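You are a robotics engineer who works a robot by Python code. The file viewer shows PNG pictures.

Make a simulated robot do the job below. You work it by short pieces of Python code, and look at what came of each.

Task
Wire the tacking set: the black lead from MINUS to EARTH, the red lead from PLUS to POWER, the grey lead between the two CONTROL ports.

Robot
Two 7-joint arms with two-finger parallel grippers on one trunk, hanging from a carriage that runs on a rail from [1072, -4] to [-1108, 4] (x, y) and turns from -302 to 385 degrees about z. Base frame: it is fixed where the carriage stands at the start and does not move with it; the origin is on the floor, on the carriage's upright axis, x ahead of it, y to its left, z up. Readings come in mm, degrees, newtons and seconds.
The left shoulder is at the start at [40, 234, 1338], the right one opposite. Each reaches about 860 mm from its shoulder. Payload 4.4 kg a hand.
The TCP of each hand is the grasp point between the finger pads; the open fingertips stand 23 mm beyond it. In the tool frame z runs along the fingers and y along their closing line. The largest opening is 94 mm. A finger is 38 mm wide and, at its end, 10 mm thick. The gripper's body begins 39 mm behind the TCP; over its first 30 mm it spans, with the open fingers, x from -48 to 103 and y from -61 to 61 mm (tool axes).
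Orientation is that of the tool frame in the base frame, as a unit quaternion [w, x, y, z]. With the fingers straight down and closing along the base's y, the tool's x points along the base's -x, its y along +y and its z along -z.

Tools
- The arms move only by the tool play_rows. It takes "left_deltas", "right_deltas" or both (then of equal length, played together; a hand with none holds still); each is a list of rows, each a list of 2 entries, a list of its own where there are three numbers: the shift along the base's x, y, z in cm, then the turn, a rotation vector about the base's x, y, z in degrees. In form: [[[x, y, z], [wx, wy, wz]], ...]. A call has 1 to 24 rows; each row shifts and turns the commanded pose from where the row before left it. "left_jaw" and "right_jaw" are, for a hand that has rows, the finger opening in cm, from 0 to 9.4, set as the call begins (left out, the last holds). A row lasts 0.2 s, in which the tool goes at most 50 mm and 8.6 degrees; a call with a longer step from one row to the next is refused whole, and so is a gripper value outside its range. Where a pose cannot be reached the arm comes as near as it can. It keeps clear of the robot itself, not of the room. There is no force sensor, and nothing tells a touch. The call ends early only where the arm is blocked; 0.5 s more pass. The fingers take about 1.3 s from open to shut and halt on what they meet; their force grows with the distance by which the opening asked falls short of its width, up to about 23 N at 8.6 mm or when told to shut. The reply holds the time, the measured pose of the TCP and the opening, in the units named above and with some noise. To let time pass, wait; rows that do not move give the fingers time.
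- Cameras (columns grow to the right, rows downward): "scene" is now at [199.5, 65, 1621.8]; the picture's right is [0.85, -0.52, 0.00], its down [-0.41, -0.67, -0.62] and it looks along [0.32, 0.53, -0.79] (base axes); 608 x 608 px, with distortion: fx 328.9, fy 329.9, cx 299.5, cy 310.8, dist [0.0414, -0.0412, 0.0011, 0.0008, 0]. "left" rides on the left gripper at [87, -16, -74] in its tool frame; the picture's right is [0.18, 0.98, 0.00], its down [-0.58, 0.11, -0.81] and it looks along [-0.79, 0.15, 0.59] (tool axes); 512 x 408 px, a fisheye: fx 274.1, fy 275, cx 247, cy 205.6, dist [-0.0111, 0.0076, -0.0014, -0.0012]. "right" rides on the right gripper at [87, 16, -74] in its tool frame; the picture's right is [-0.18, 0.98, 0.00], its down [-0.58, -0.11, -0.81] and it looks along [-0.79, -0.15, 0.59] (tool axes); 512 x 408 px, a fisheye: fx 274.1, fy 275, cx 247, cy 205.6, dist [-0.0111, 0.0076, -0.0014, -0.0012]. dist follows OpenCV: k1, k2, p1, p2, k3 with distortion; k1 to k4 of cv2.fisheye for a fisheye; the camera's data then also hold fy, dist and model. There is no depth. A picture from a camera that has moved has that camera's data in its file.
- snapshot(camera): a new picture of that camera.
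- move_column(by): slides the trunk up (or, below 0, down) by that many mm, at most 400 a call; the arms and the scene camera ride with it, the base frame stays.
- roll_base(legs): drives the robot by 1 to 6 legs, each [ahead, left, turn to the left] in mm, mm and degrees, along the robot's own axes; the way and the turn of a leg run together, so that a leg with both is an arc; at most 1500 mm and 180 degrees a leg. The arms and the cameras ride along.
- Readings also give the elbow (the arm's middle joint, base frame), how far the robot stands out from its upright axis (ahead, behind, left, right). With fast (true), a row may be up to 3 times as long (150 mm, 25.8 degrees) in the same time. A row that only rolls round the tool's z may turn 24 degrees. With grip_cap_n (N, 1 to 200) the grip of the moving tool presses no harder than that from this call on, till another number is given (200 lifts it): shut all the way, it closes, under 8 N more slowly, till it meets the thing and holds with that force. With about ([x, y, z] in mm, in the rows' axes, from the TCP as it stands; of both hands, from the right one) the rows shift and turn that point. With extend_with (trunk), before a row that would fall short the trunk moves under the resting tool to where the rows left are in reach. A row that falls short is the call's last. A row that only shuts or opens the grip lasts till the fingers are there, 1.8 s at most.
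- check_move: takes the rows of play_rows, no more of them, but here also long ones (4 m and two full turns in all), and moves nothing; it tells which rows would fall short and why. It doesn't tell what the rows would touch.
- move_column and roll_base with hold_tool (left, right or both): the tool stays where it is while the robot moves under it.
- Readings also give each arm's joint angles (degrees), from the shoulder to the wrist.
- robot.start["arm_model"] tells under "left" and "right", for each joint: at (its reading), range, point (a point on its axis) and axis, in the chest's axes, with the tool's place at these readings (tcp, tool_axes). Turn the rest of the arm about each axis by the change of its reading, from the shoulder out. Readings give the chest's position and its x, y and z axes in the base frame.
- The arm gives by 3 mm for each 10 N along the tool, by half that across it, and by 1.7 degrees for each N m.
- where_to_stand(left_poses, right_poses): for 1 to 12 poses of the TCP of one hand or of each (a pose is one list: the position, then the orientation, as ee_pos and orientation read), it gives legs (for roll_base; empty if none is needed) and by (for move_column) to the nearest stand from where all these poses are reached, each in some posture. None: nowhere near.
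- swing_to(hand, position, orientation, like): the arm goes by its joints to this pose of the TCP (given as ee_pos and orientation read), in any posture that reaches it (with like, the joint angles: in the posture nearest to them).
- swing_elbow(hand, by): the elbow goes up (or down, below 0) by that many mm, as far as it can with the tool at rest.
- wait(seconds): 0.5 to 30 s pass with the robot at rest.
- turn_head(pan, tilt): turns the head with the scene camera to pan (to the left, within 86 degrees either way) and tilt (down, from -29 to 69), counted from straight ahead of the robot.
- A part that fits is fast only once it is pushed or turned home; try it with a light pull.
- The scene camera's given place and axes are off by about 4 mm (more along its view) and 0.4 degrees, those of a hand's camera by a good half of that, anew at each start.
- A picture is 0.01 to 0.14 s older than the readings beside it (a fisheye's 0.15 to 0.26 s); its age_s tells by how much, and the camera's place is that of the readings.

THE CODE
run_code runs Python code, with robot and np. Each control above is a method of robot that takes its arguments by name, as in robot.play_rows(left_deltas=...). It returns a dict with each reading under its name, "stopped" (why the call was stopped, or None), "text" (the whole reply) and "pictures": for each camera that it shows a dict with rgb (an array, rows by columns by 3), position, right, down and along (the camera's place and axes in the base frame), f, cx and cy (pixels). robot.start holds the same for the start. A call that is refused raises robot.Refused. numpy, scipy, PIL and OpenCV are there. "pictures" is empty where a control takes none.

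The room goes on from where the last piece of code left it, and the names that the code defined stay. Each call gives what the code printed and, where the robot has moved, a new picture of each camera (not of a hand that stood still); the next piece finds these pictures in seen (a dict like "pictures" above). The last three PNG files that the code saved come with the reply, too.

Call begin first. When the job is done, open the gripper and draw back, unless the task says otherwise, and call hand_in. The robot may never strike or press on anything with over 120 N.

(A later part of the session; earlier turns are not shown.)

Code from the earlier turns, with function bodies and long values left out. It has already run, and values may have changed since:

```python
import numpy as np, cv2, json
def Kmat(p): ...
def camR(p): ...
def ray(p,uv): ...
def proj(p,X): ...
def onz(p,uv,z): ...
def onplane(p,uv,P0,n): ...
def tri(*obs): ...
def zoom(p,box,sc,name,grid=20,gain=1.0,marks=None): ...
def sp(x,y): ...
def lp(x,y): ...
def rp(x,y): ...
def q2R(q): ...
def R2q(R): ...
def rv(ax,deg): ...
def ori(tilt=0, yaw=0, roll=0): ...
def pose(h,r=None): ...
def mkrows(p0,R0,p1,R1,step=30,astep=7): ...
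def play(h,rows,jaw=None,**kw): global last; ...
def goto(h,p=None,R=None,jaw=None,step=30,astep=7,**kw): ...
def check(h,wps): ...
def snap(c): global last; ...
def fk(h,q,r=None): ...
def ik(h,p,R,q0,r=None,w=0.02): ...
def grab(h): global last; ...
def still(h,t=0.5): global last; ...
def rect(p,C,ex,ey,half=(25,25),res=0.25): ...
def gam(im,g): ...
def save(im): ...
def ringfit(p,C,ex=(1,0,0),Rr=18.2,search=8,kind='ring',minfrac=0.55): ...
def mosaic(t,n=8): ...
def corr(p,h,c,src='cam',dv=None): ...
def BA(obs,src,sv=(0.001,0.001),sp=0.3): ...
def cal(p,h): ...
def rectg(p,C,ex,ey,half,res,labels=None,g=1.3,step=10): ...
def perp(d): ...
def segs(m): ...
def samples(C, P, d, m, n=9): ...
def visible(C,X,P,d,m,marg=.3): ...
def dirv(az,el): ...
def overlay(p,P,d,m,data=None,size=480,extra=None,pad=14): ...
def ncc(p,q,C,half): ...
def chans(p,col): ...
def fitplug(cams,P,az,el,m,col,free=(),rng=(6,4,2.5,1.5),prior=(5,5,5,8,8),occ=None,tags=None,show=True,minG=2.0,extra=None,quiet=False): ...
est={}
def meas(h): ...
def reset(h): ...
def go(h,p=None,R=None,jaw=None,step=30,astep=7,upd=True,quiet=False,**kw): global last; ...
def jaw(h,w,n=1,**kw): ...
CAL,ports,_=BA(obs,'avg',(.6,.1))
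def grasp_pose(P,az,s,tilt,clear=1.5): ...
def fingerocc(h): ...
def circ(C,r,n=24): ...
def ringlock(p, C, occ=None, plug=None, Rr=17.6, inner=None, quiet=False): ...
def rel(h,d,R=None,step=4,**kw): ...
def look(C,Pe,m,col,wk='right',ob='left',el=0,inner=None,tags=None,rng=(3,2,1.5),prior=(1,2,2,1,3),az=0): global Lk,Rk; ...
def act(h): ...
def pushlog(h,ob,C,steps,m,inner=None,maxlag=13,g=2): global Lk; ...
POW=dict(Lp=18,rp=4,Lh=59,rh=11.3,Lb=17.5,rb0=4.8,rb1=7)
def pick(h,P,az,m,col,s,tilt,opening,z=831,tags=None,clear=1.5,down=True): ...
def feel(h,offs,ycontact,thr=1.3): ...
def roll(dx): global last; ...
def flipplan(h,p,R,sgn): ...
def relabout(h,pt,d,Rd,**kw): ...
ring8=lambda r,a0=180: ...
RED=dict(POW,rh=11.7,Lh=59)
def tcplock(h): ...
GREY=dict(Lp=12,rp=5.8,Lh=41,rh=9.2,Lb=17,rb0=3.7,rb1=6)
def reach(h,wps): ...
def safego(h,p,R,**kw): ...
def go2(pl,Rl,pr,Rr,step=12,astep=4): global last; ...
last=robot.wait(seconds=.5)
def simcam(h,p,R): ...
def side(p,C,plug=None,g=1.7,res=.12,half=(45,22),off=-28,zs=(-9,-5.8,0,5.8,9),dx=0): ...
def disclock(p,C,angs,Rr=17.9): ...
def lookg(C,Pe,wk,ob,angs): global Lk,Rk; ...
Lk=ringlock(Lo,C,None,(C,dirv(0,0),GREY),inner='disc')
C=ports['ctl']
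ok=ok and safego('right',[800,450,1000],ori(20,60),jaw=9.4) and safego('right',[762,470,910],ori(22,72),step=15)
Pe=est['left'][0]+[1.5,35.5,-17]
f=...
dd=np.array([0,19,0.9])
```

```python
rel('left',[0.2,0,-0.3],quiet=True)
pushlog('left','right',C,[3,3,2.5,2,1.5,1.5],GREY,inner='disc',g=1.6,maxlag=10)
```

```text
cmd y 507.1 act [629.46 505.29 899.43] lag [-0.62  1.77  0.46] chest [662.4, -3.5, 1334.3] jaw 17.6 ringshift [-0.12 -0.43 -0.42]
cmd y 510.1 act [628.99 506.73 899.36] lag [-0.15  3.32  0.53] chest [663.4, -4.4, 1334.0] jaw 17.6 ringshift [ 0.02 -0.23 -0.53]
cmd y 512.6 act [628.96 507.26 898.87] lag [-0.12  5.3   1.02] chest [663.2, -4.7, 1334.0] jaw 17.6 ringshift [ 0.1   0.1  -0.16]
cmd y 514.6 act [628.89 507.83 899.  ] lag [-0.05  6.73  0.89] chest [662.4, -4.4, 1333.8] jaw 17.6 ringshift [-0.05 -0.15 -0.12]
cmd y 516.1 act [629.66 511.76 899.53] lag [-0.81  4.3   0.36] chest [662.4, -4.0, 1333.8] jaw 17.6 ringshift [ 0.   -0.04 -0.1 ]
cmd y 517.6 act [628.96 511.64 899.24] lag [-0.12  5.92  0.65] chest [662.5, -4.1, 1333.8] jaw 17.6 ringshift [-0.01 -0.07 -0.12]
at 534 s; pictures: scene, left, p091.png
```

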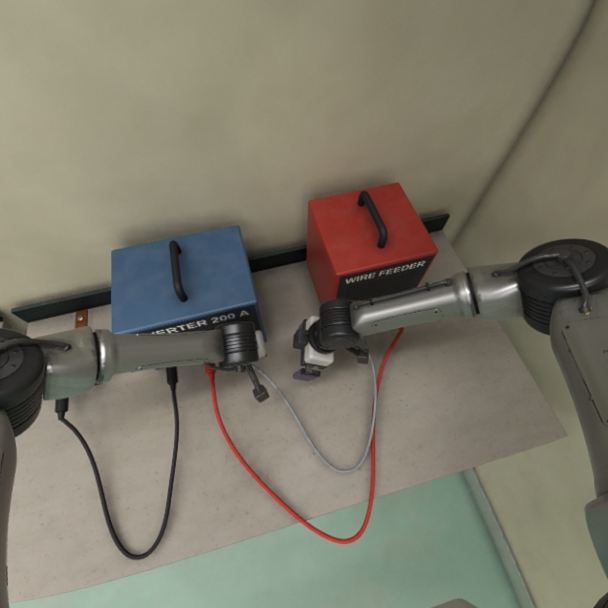

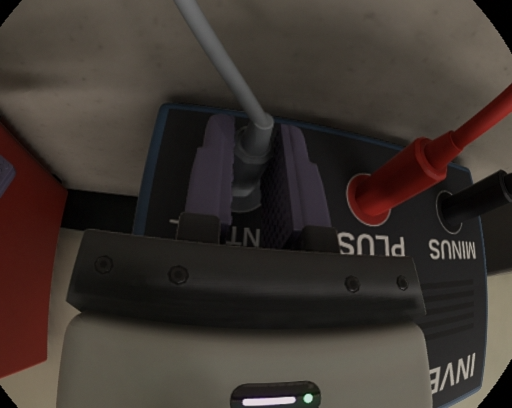

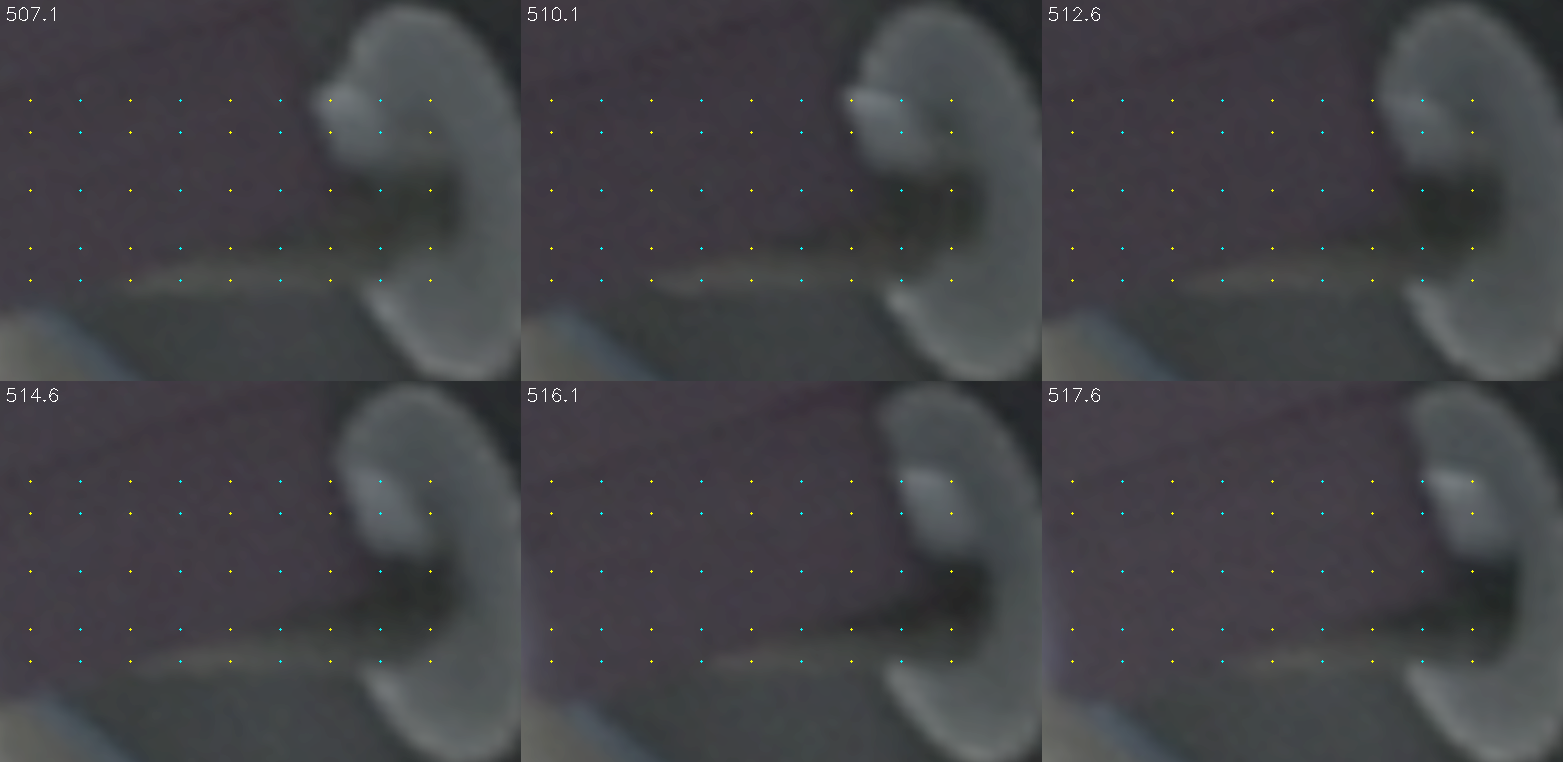

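```python
pushlog('left','right',C,[1.8,-7.8,-2.8,2.8],GREY,inner='disc',g=1.6)
jaw('left',3.0)
rel('left',[0,-8,40],step=8)
Lo=cal(still('right'),'right'); Lk=ringlock(Lo,C,None,(C,dirv(0,0),GREY),inner='disc'); save(side(Lk,C,res=.09,half=(45,22),off=-25,g=1.5))
go('left',[625,450,1010],ori(15,0))
```

```text
cmd y 519.4 act [628.97 511.99 899.22] lag [-0.13  7.36  0.67] chest [662.4, -4.4, 1333.8] jaw 17.6 ringshift [-0.05 -0.07  0.06]
cmd y 511.6 act [629.19 512.34 899.01] lag [-0.34 -0.79  0.88] chest [662.8, -2.5, 1335.1] jaw 17.6 ringshift [ 0.4   0.19 -1.02]
cmd y 508.8 act [629.02 512.28 899.26] lag [-0.18 -3.52  0.63] chest [662.5, -1.8, 1338.1] jaw 17.6 ringshift [-0.08 -0.32 -0.35]
cmd y 511.6 act [629.06 512.31 899.3 ] lag [-0.22 -0.75  0.59] chest [662.7, -3.0, 1337.1] jaw 17.6 ringshift [-0.57 -0.54  0.9 ]
left jaw 29.6
left [628.84 503.56 939.89] cam-err [ 0.42  0.83 -0.56] tcp-err [-0.24  0.14 -1.59] rot [0.12 0.06 0.01] jaw 29.6 J [83.6, 14.0, -123.3, 94.5, -122.3, 56.7, -82.1]
ring at [ 1.68  0.   -0.49] r 17.70 n 66 rms 0.22 shift [-0.59 -0.62  0.8 ]
left [ 625.  450. 1010.] cam-err [ 1.83  0.6  -0.6 ] tcp-err [ 1.2  0.2 -1.9] rot [0.19 0.1  0.15] jaw 29.6 J [90.5, 17.8, -120.4, 110.3, -117.6, 64.2, -76.9]
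at 543 s; pictures: scene, left, p092.png, p093.png
```

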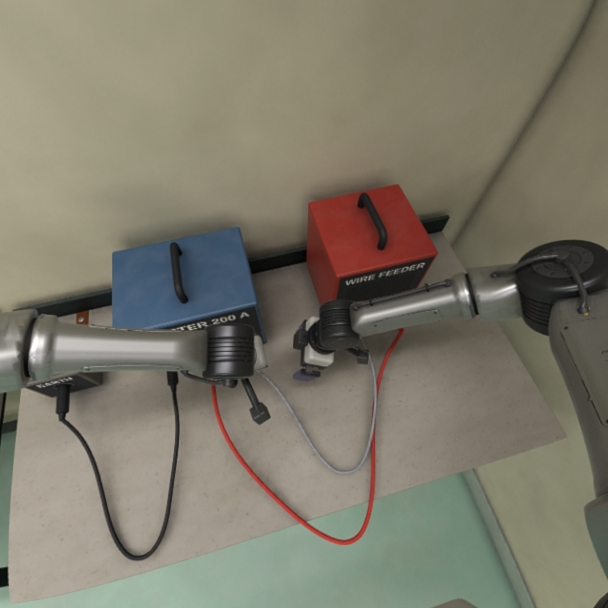

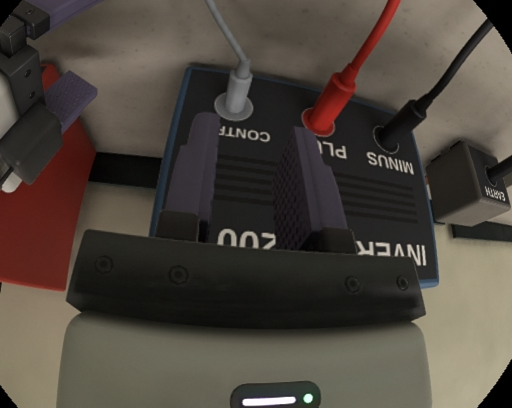

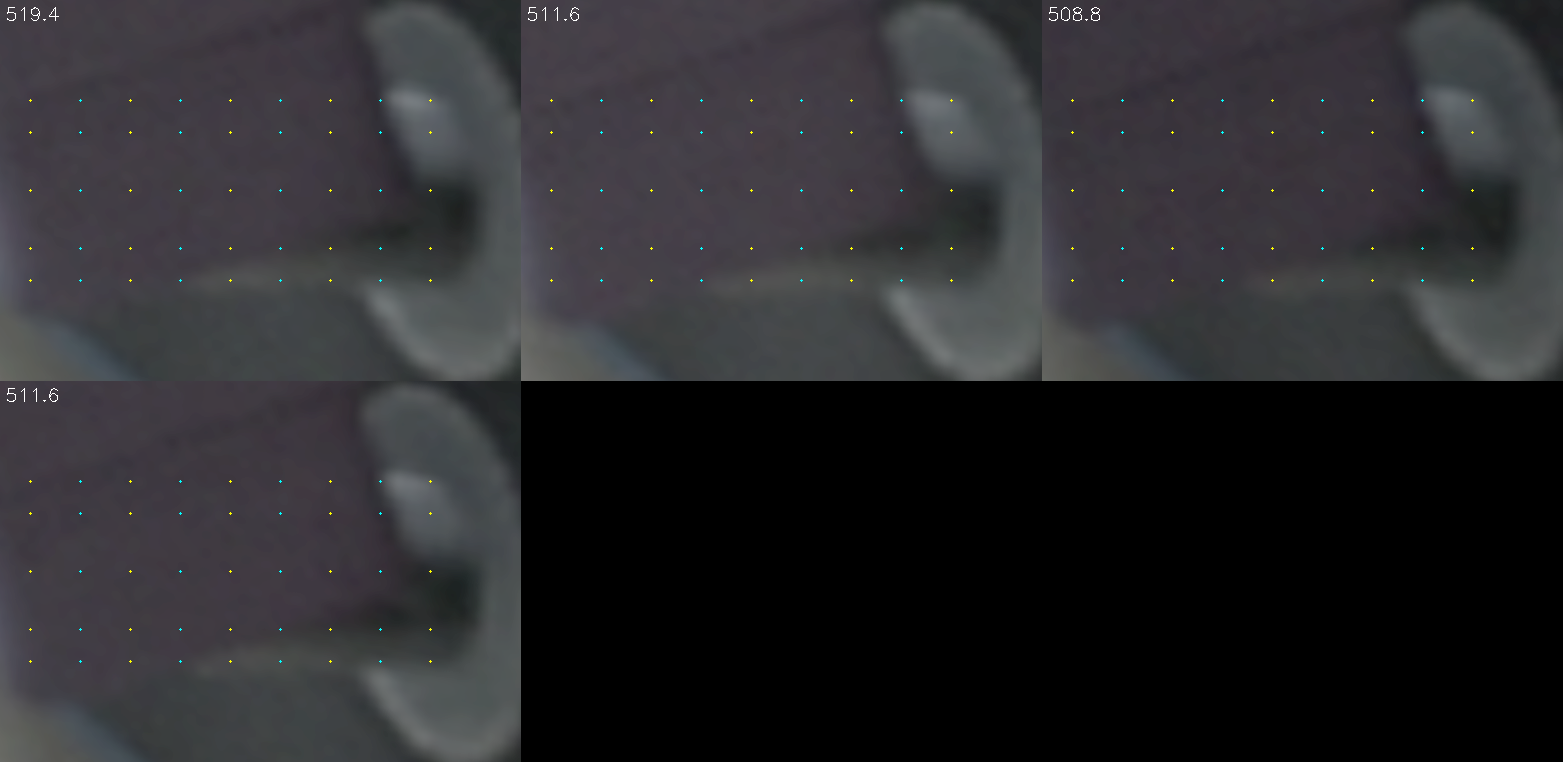

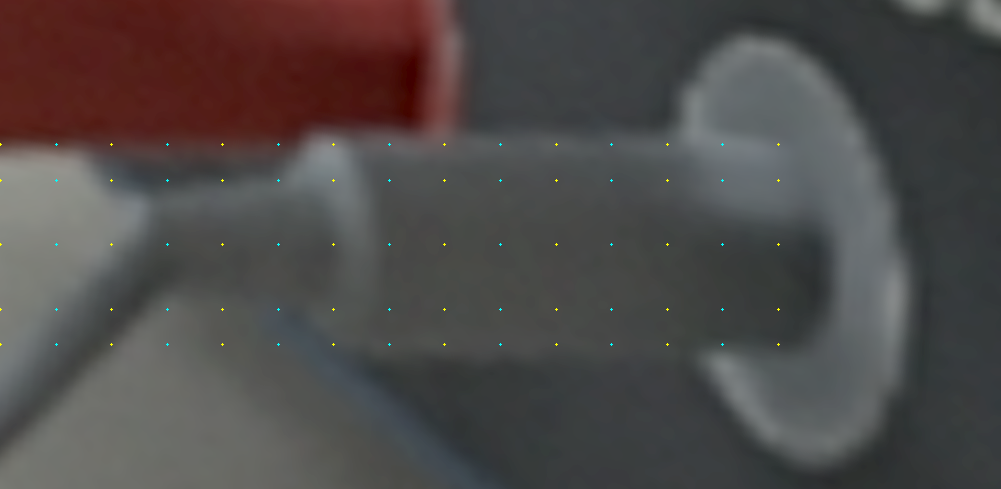

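```python
safego('right',[770,455,1000],ori(12,50))
safego('left',[520,430,1030],ori(12,0),jaw=9.4)
robot.wait(seconds=5)
tiles=[]
def tile(h,n,m,inner=None):
    p=cal(still(h),h); C=ports[n]; p=ringlock(p,C,None,(C,dirv(0,0),m),inner=inner,quiet=True)
    im=overlay(p,C,dirv(0,0),m,extra=circ(C,17.6),size=420); cv2.putText(im,n,(8,22),0,.7,(255,255,255)); tiles.append(im)
safego('left',[350,455,965],ori(10,70)); tile('left','earth',POW)
safego('left',[360,455,965],ori(10,-55)); tile('left','minus',POW)
safego('left',[450,440,1010],ori(10,-50)); tile('left','plus',RED)
safego('right',[735,460,975],ori(10,70)); tile('right','ctl',dict(GREY,Lh=42),'disc')
safego('right',[820,455,975],ori(10,-50)); tile('right','ctl2',dict(GREY,Lh=42),'disc')
safego('right',[920,445,985],ori(10,-50)); tile('right','power',RED)
save(mosaic(tiles,3))
```

```text
right [ 770.  455. 1000.] cam-err [ 0.37  0.28 -1.23] tcp-err [-0.2  0.7 -0.5] rot [ 0.28 -0.    0.11] jaw 93.7 J [81.2, 35.0, -109.6, 111.5, 66.1, -59.9, 33.4]
left [ 520.  430. 1030.] cam-err [-0.81  0.17 -0.12] tcp-err [ 0.1 -1.1 -0.9] rot [ 0.08 -0.24 -0.03] jaw 93.5 J [94.3, 34.6, -124.7, 121.0, -118.5, 61.1, -83.8]
left [350. 455. 965.] cam-err [ 0.91 -0.36  1.47] tcp-err [ 0.3 -0.2 -1.3] rot [-0.01 -0.21  0.13] jaw 93.5 J [83.9, 52.0, -120.4, 107.4, -114.2, 64.7, -44.6]
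left [360. 455. 965.] cam-err [-0.64 -0.08  0.94] tcp-err [ 0.4 -1.7  1.2] rot [ 0.15  0.22 -0.04] jaw 93.5 J [100.5, 47.4, -146.1, 107.5, -101.3, 32.1, -172.4]
left [ 450.  440. 1010.] cam-err [-1.34 -0.38  0.87] tcp-err [-2.3 -0.3 -0.9] rot [ 0.01 -0.2   0.02] jaw 93.5 J [96.7, 47.0, -128.2, 117.9, -107.6, 49.4, -153.8]
right [735. 460. 975.] cam-err [-0.12 -1.5  -0.42] tcp-err [-0.8  0.3 -0.6] rot [-0.01 -0.03  0.28] jaw 93.7 J [80.5, 28.3, -110.9, 104.6, 72.4, -58.3, 11.3]
right [820. 455. 975.] cam-err [-0.53 -0.83 -0.33] tcp-err [-1.5  0.1  1.3] rot [ 0.29  0.02 -0.14] jaw 93.7 J [69.4, 36.4, -97.3, 109.2, 59.1, -83.6, 127.5]
right [920. 445. 985.] cam-err [ 0.55 -0.05 -0.3 ] tcp-err [-0.6  1.2 -0.9] rot [0.18 0.19 0.13] jaw 93.7 J [70.8, 51.2, -98.6, 114.2, 59.5, -78.6, 118.6]
at 568 s; pictures: scene, right, left, p094.png
```

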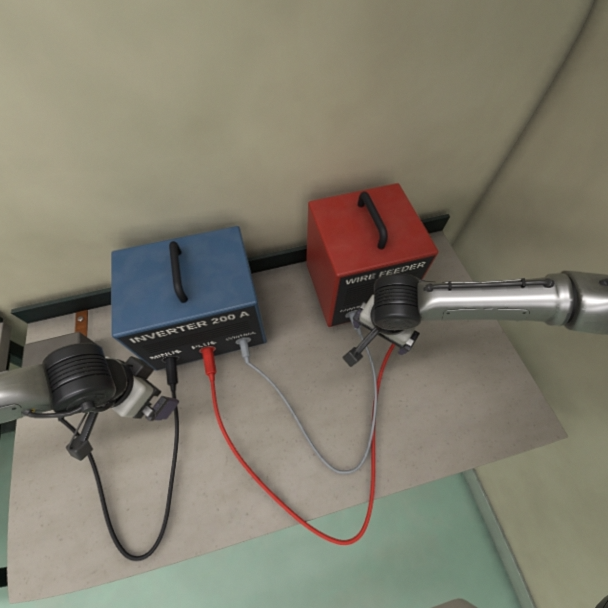

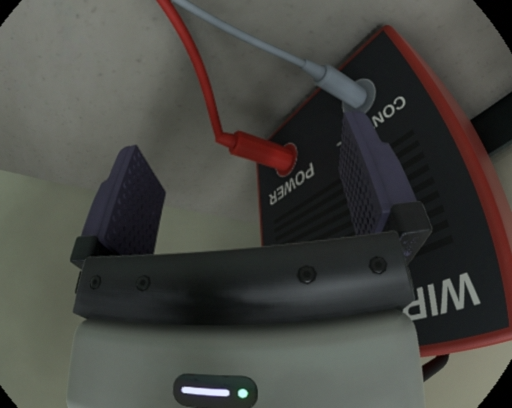

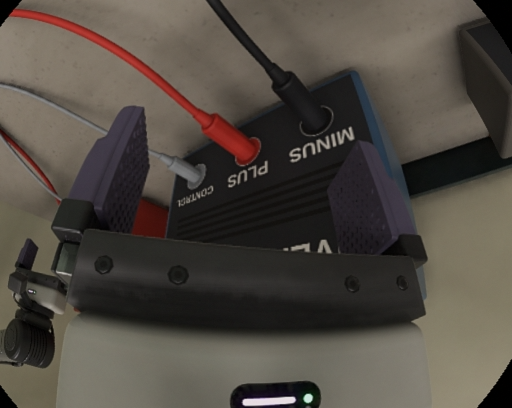

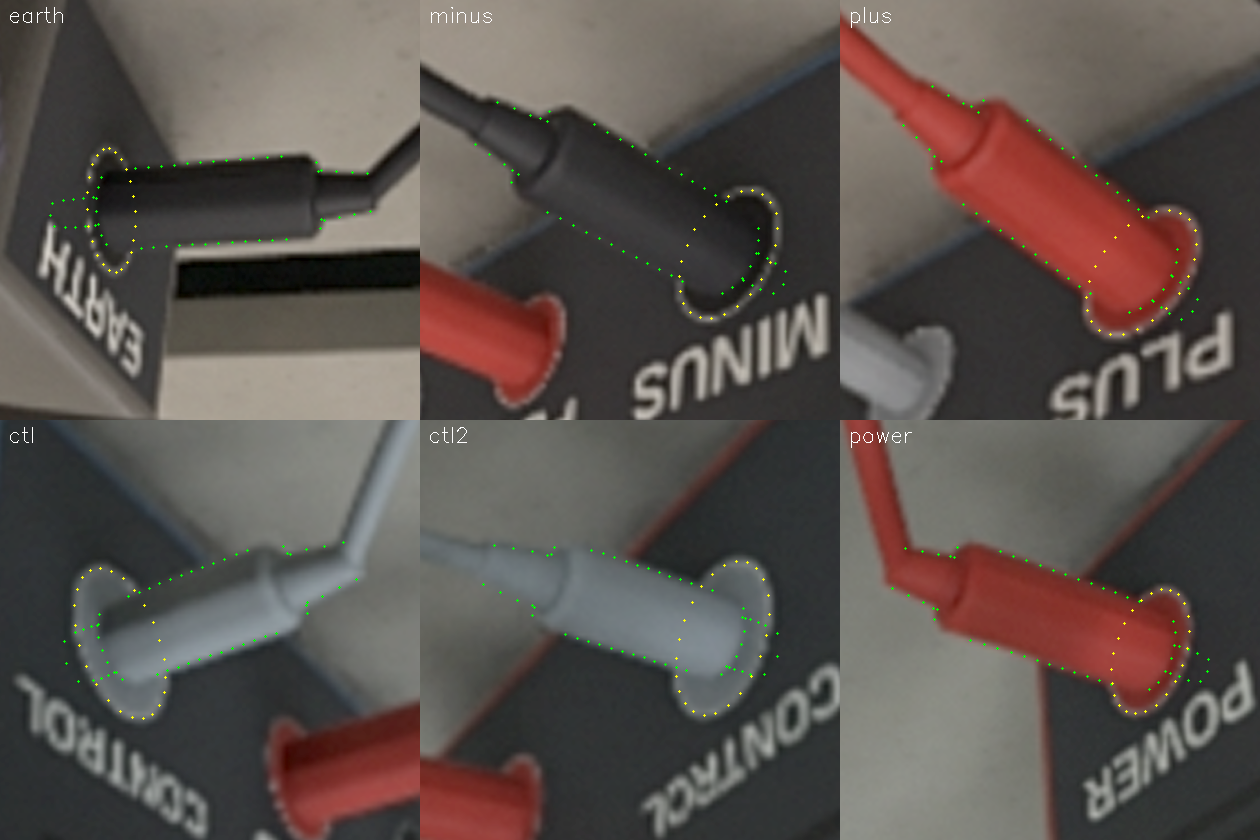

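```python
safego('left',[330,390,1150],ori(10,-20))
safego('right',[960,390,1130],ori(10,-20))
print(last['right_elbow'])
last=robot.move_column(by=120)
last=robot.roll_base(legs=[[0,120,0]])
robot.turn_head(pan=0,tilt=62)
last=robot.wait(seconds=3)
print(last['text'])
```

```text
left [ 330.  390. 1150.] cam-err [-0.94  0.92  0.5 ] tcp-err [ 0.6  1.2 -0.4] rot [ 0.08 -0.4  -0.35] jaw 93.5 J [112.8, 75.8, -120.3, 132.0, -97.2, 71.9, -143.7]
right [ 960.  390. 1130.] cam-err [-2.66 -1.26  0.72] tcp-err [-2.2 -0.3  1.4] rot [ 0.17 -0.03 -0.05] jaw 93.7 J [85.2, 67.7, -92.8, 134.2, 73.5, -85.6, 87.3]
[1232.2, 205.4, 1315.0]
time: 579.1
left_ee_pos: [208.8, 391.1, 1269.4]
left_orientation: [0.073, -0.568, 0.818, 0.048]
left_grip_width: 93.5
left_joint angles: [113.7, 75.6, -121.1, 132.1, -97.0, 71.8, -143.8]
left_elbow: [-49.0, 154.7, 1483.7]
right_ee_pos: [838.9, 390.5, 1250.8]
right_orientation: [0.072, -0.57, 0.817, 0.05]
right_grip_width: 93.7
right_joint angles: [86.8, 67.7, -94.5, 134.1, 73.8, -85.0, 87.5]
right_elbow: [1114.0, 204.8, 1441.3]
trunk travel left (down, up): [-589.0, 181.0]
robot x, y, heading: [545.3, -1.2, 89.6]
stands out: [436.0, 94.0, 666.0, 636.0]
chest position: [542.4, -1.8, 1452.3]
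chest axes: [[0.0055, 1.0, 0.0], [-1.0, 0.0055, 0.0], [0.0, 0.0, 1.0]]
head pan, tilt: [-0.1, 62.1]
at 579 s; pictures: scene, right, left
```

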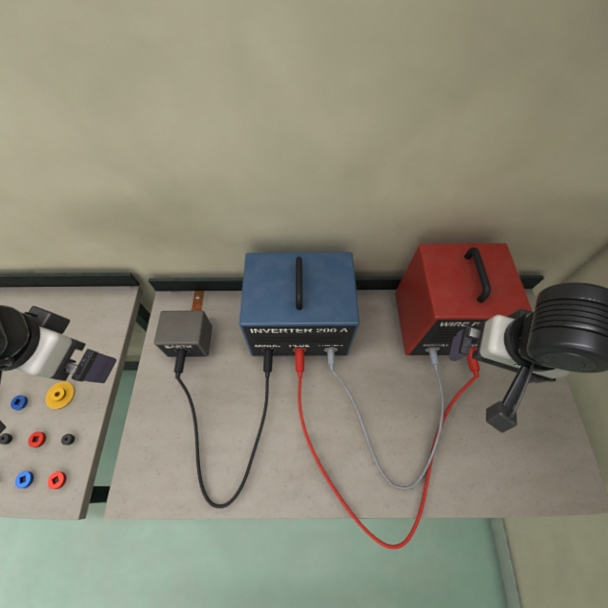

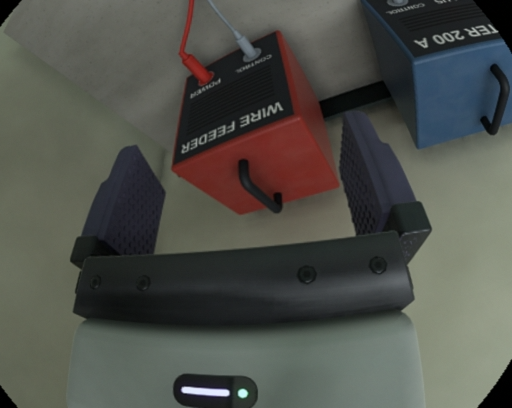

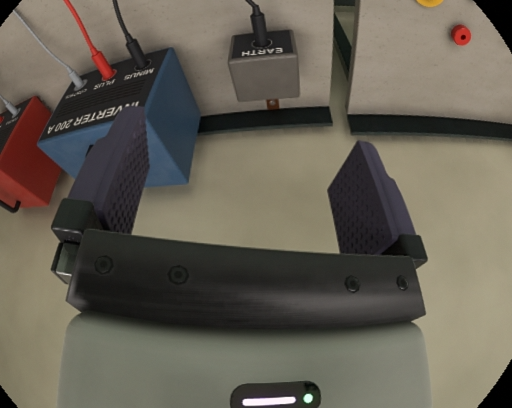

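Request:
hand_in()

```text
Handed in.
```

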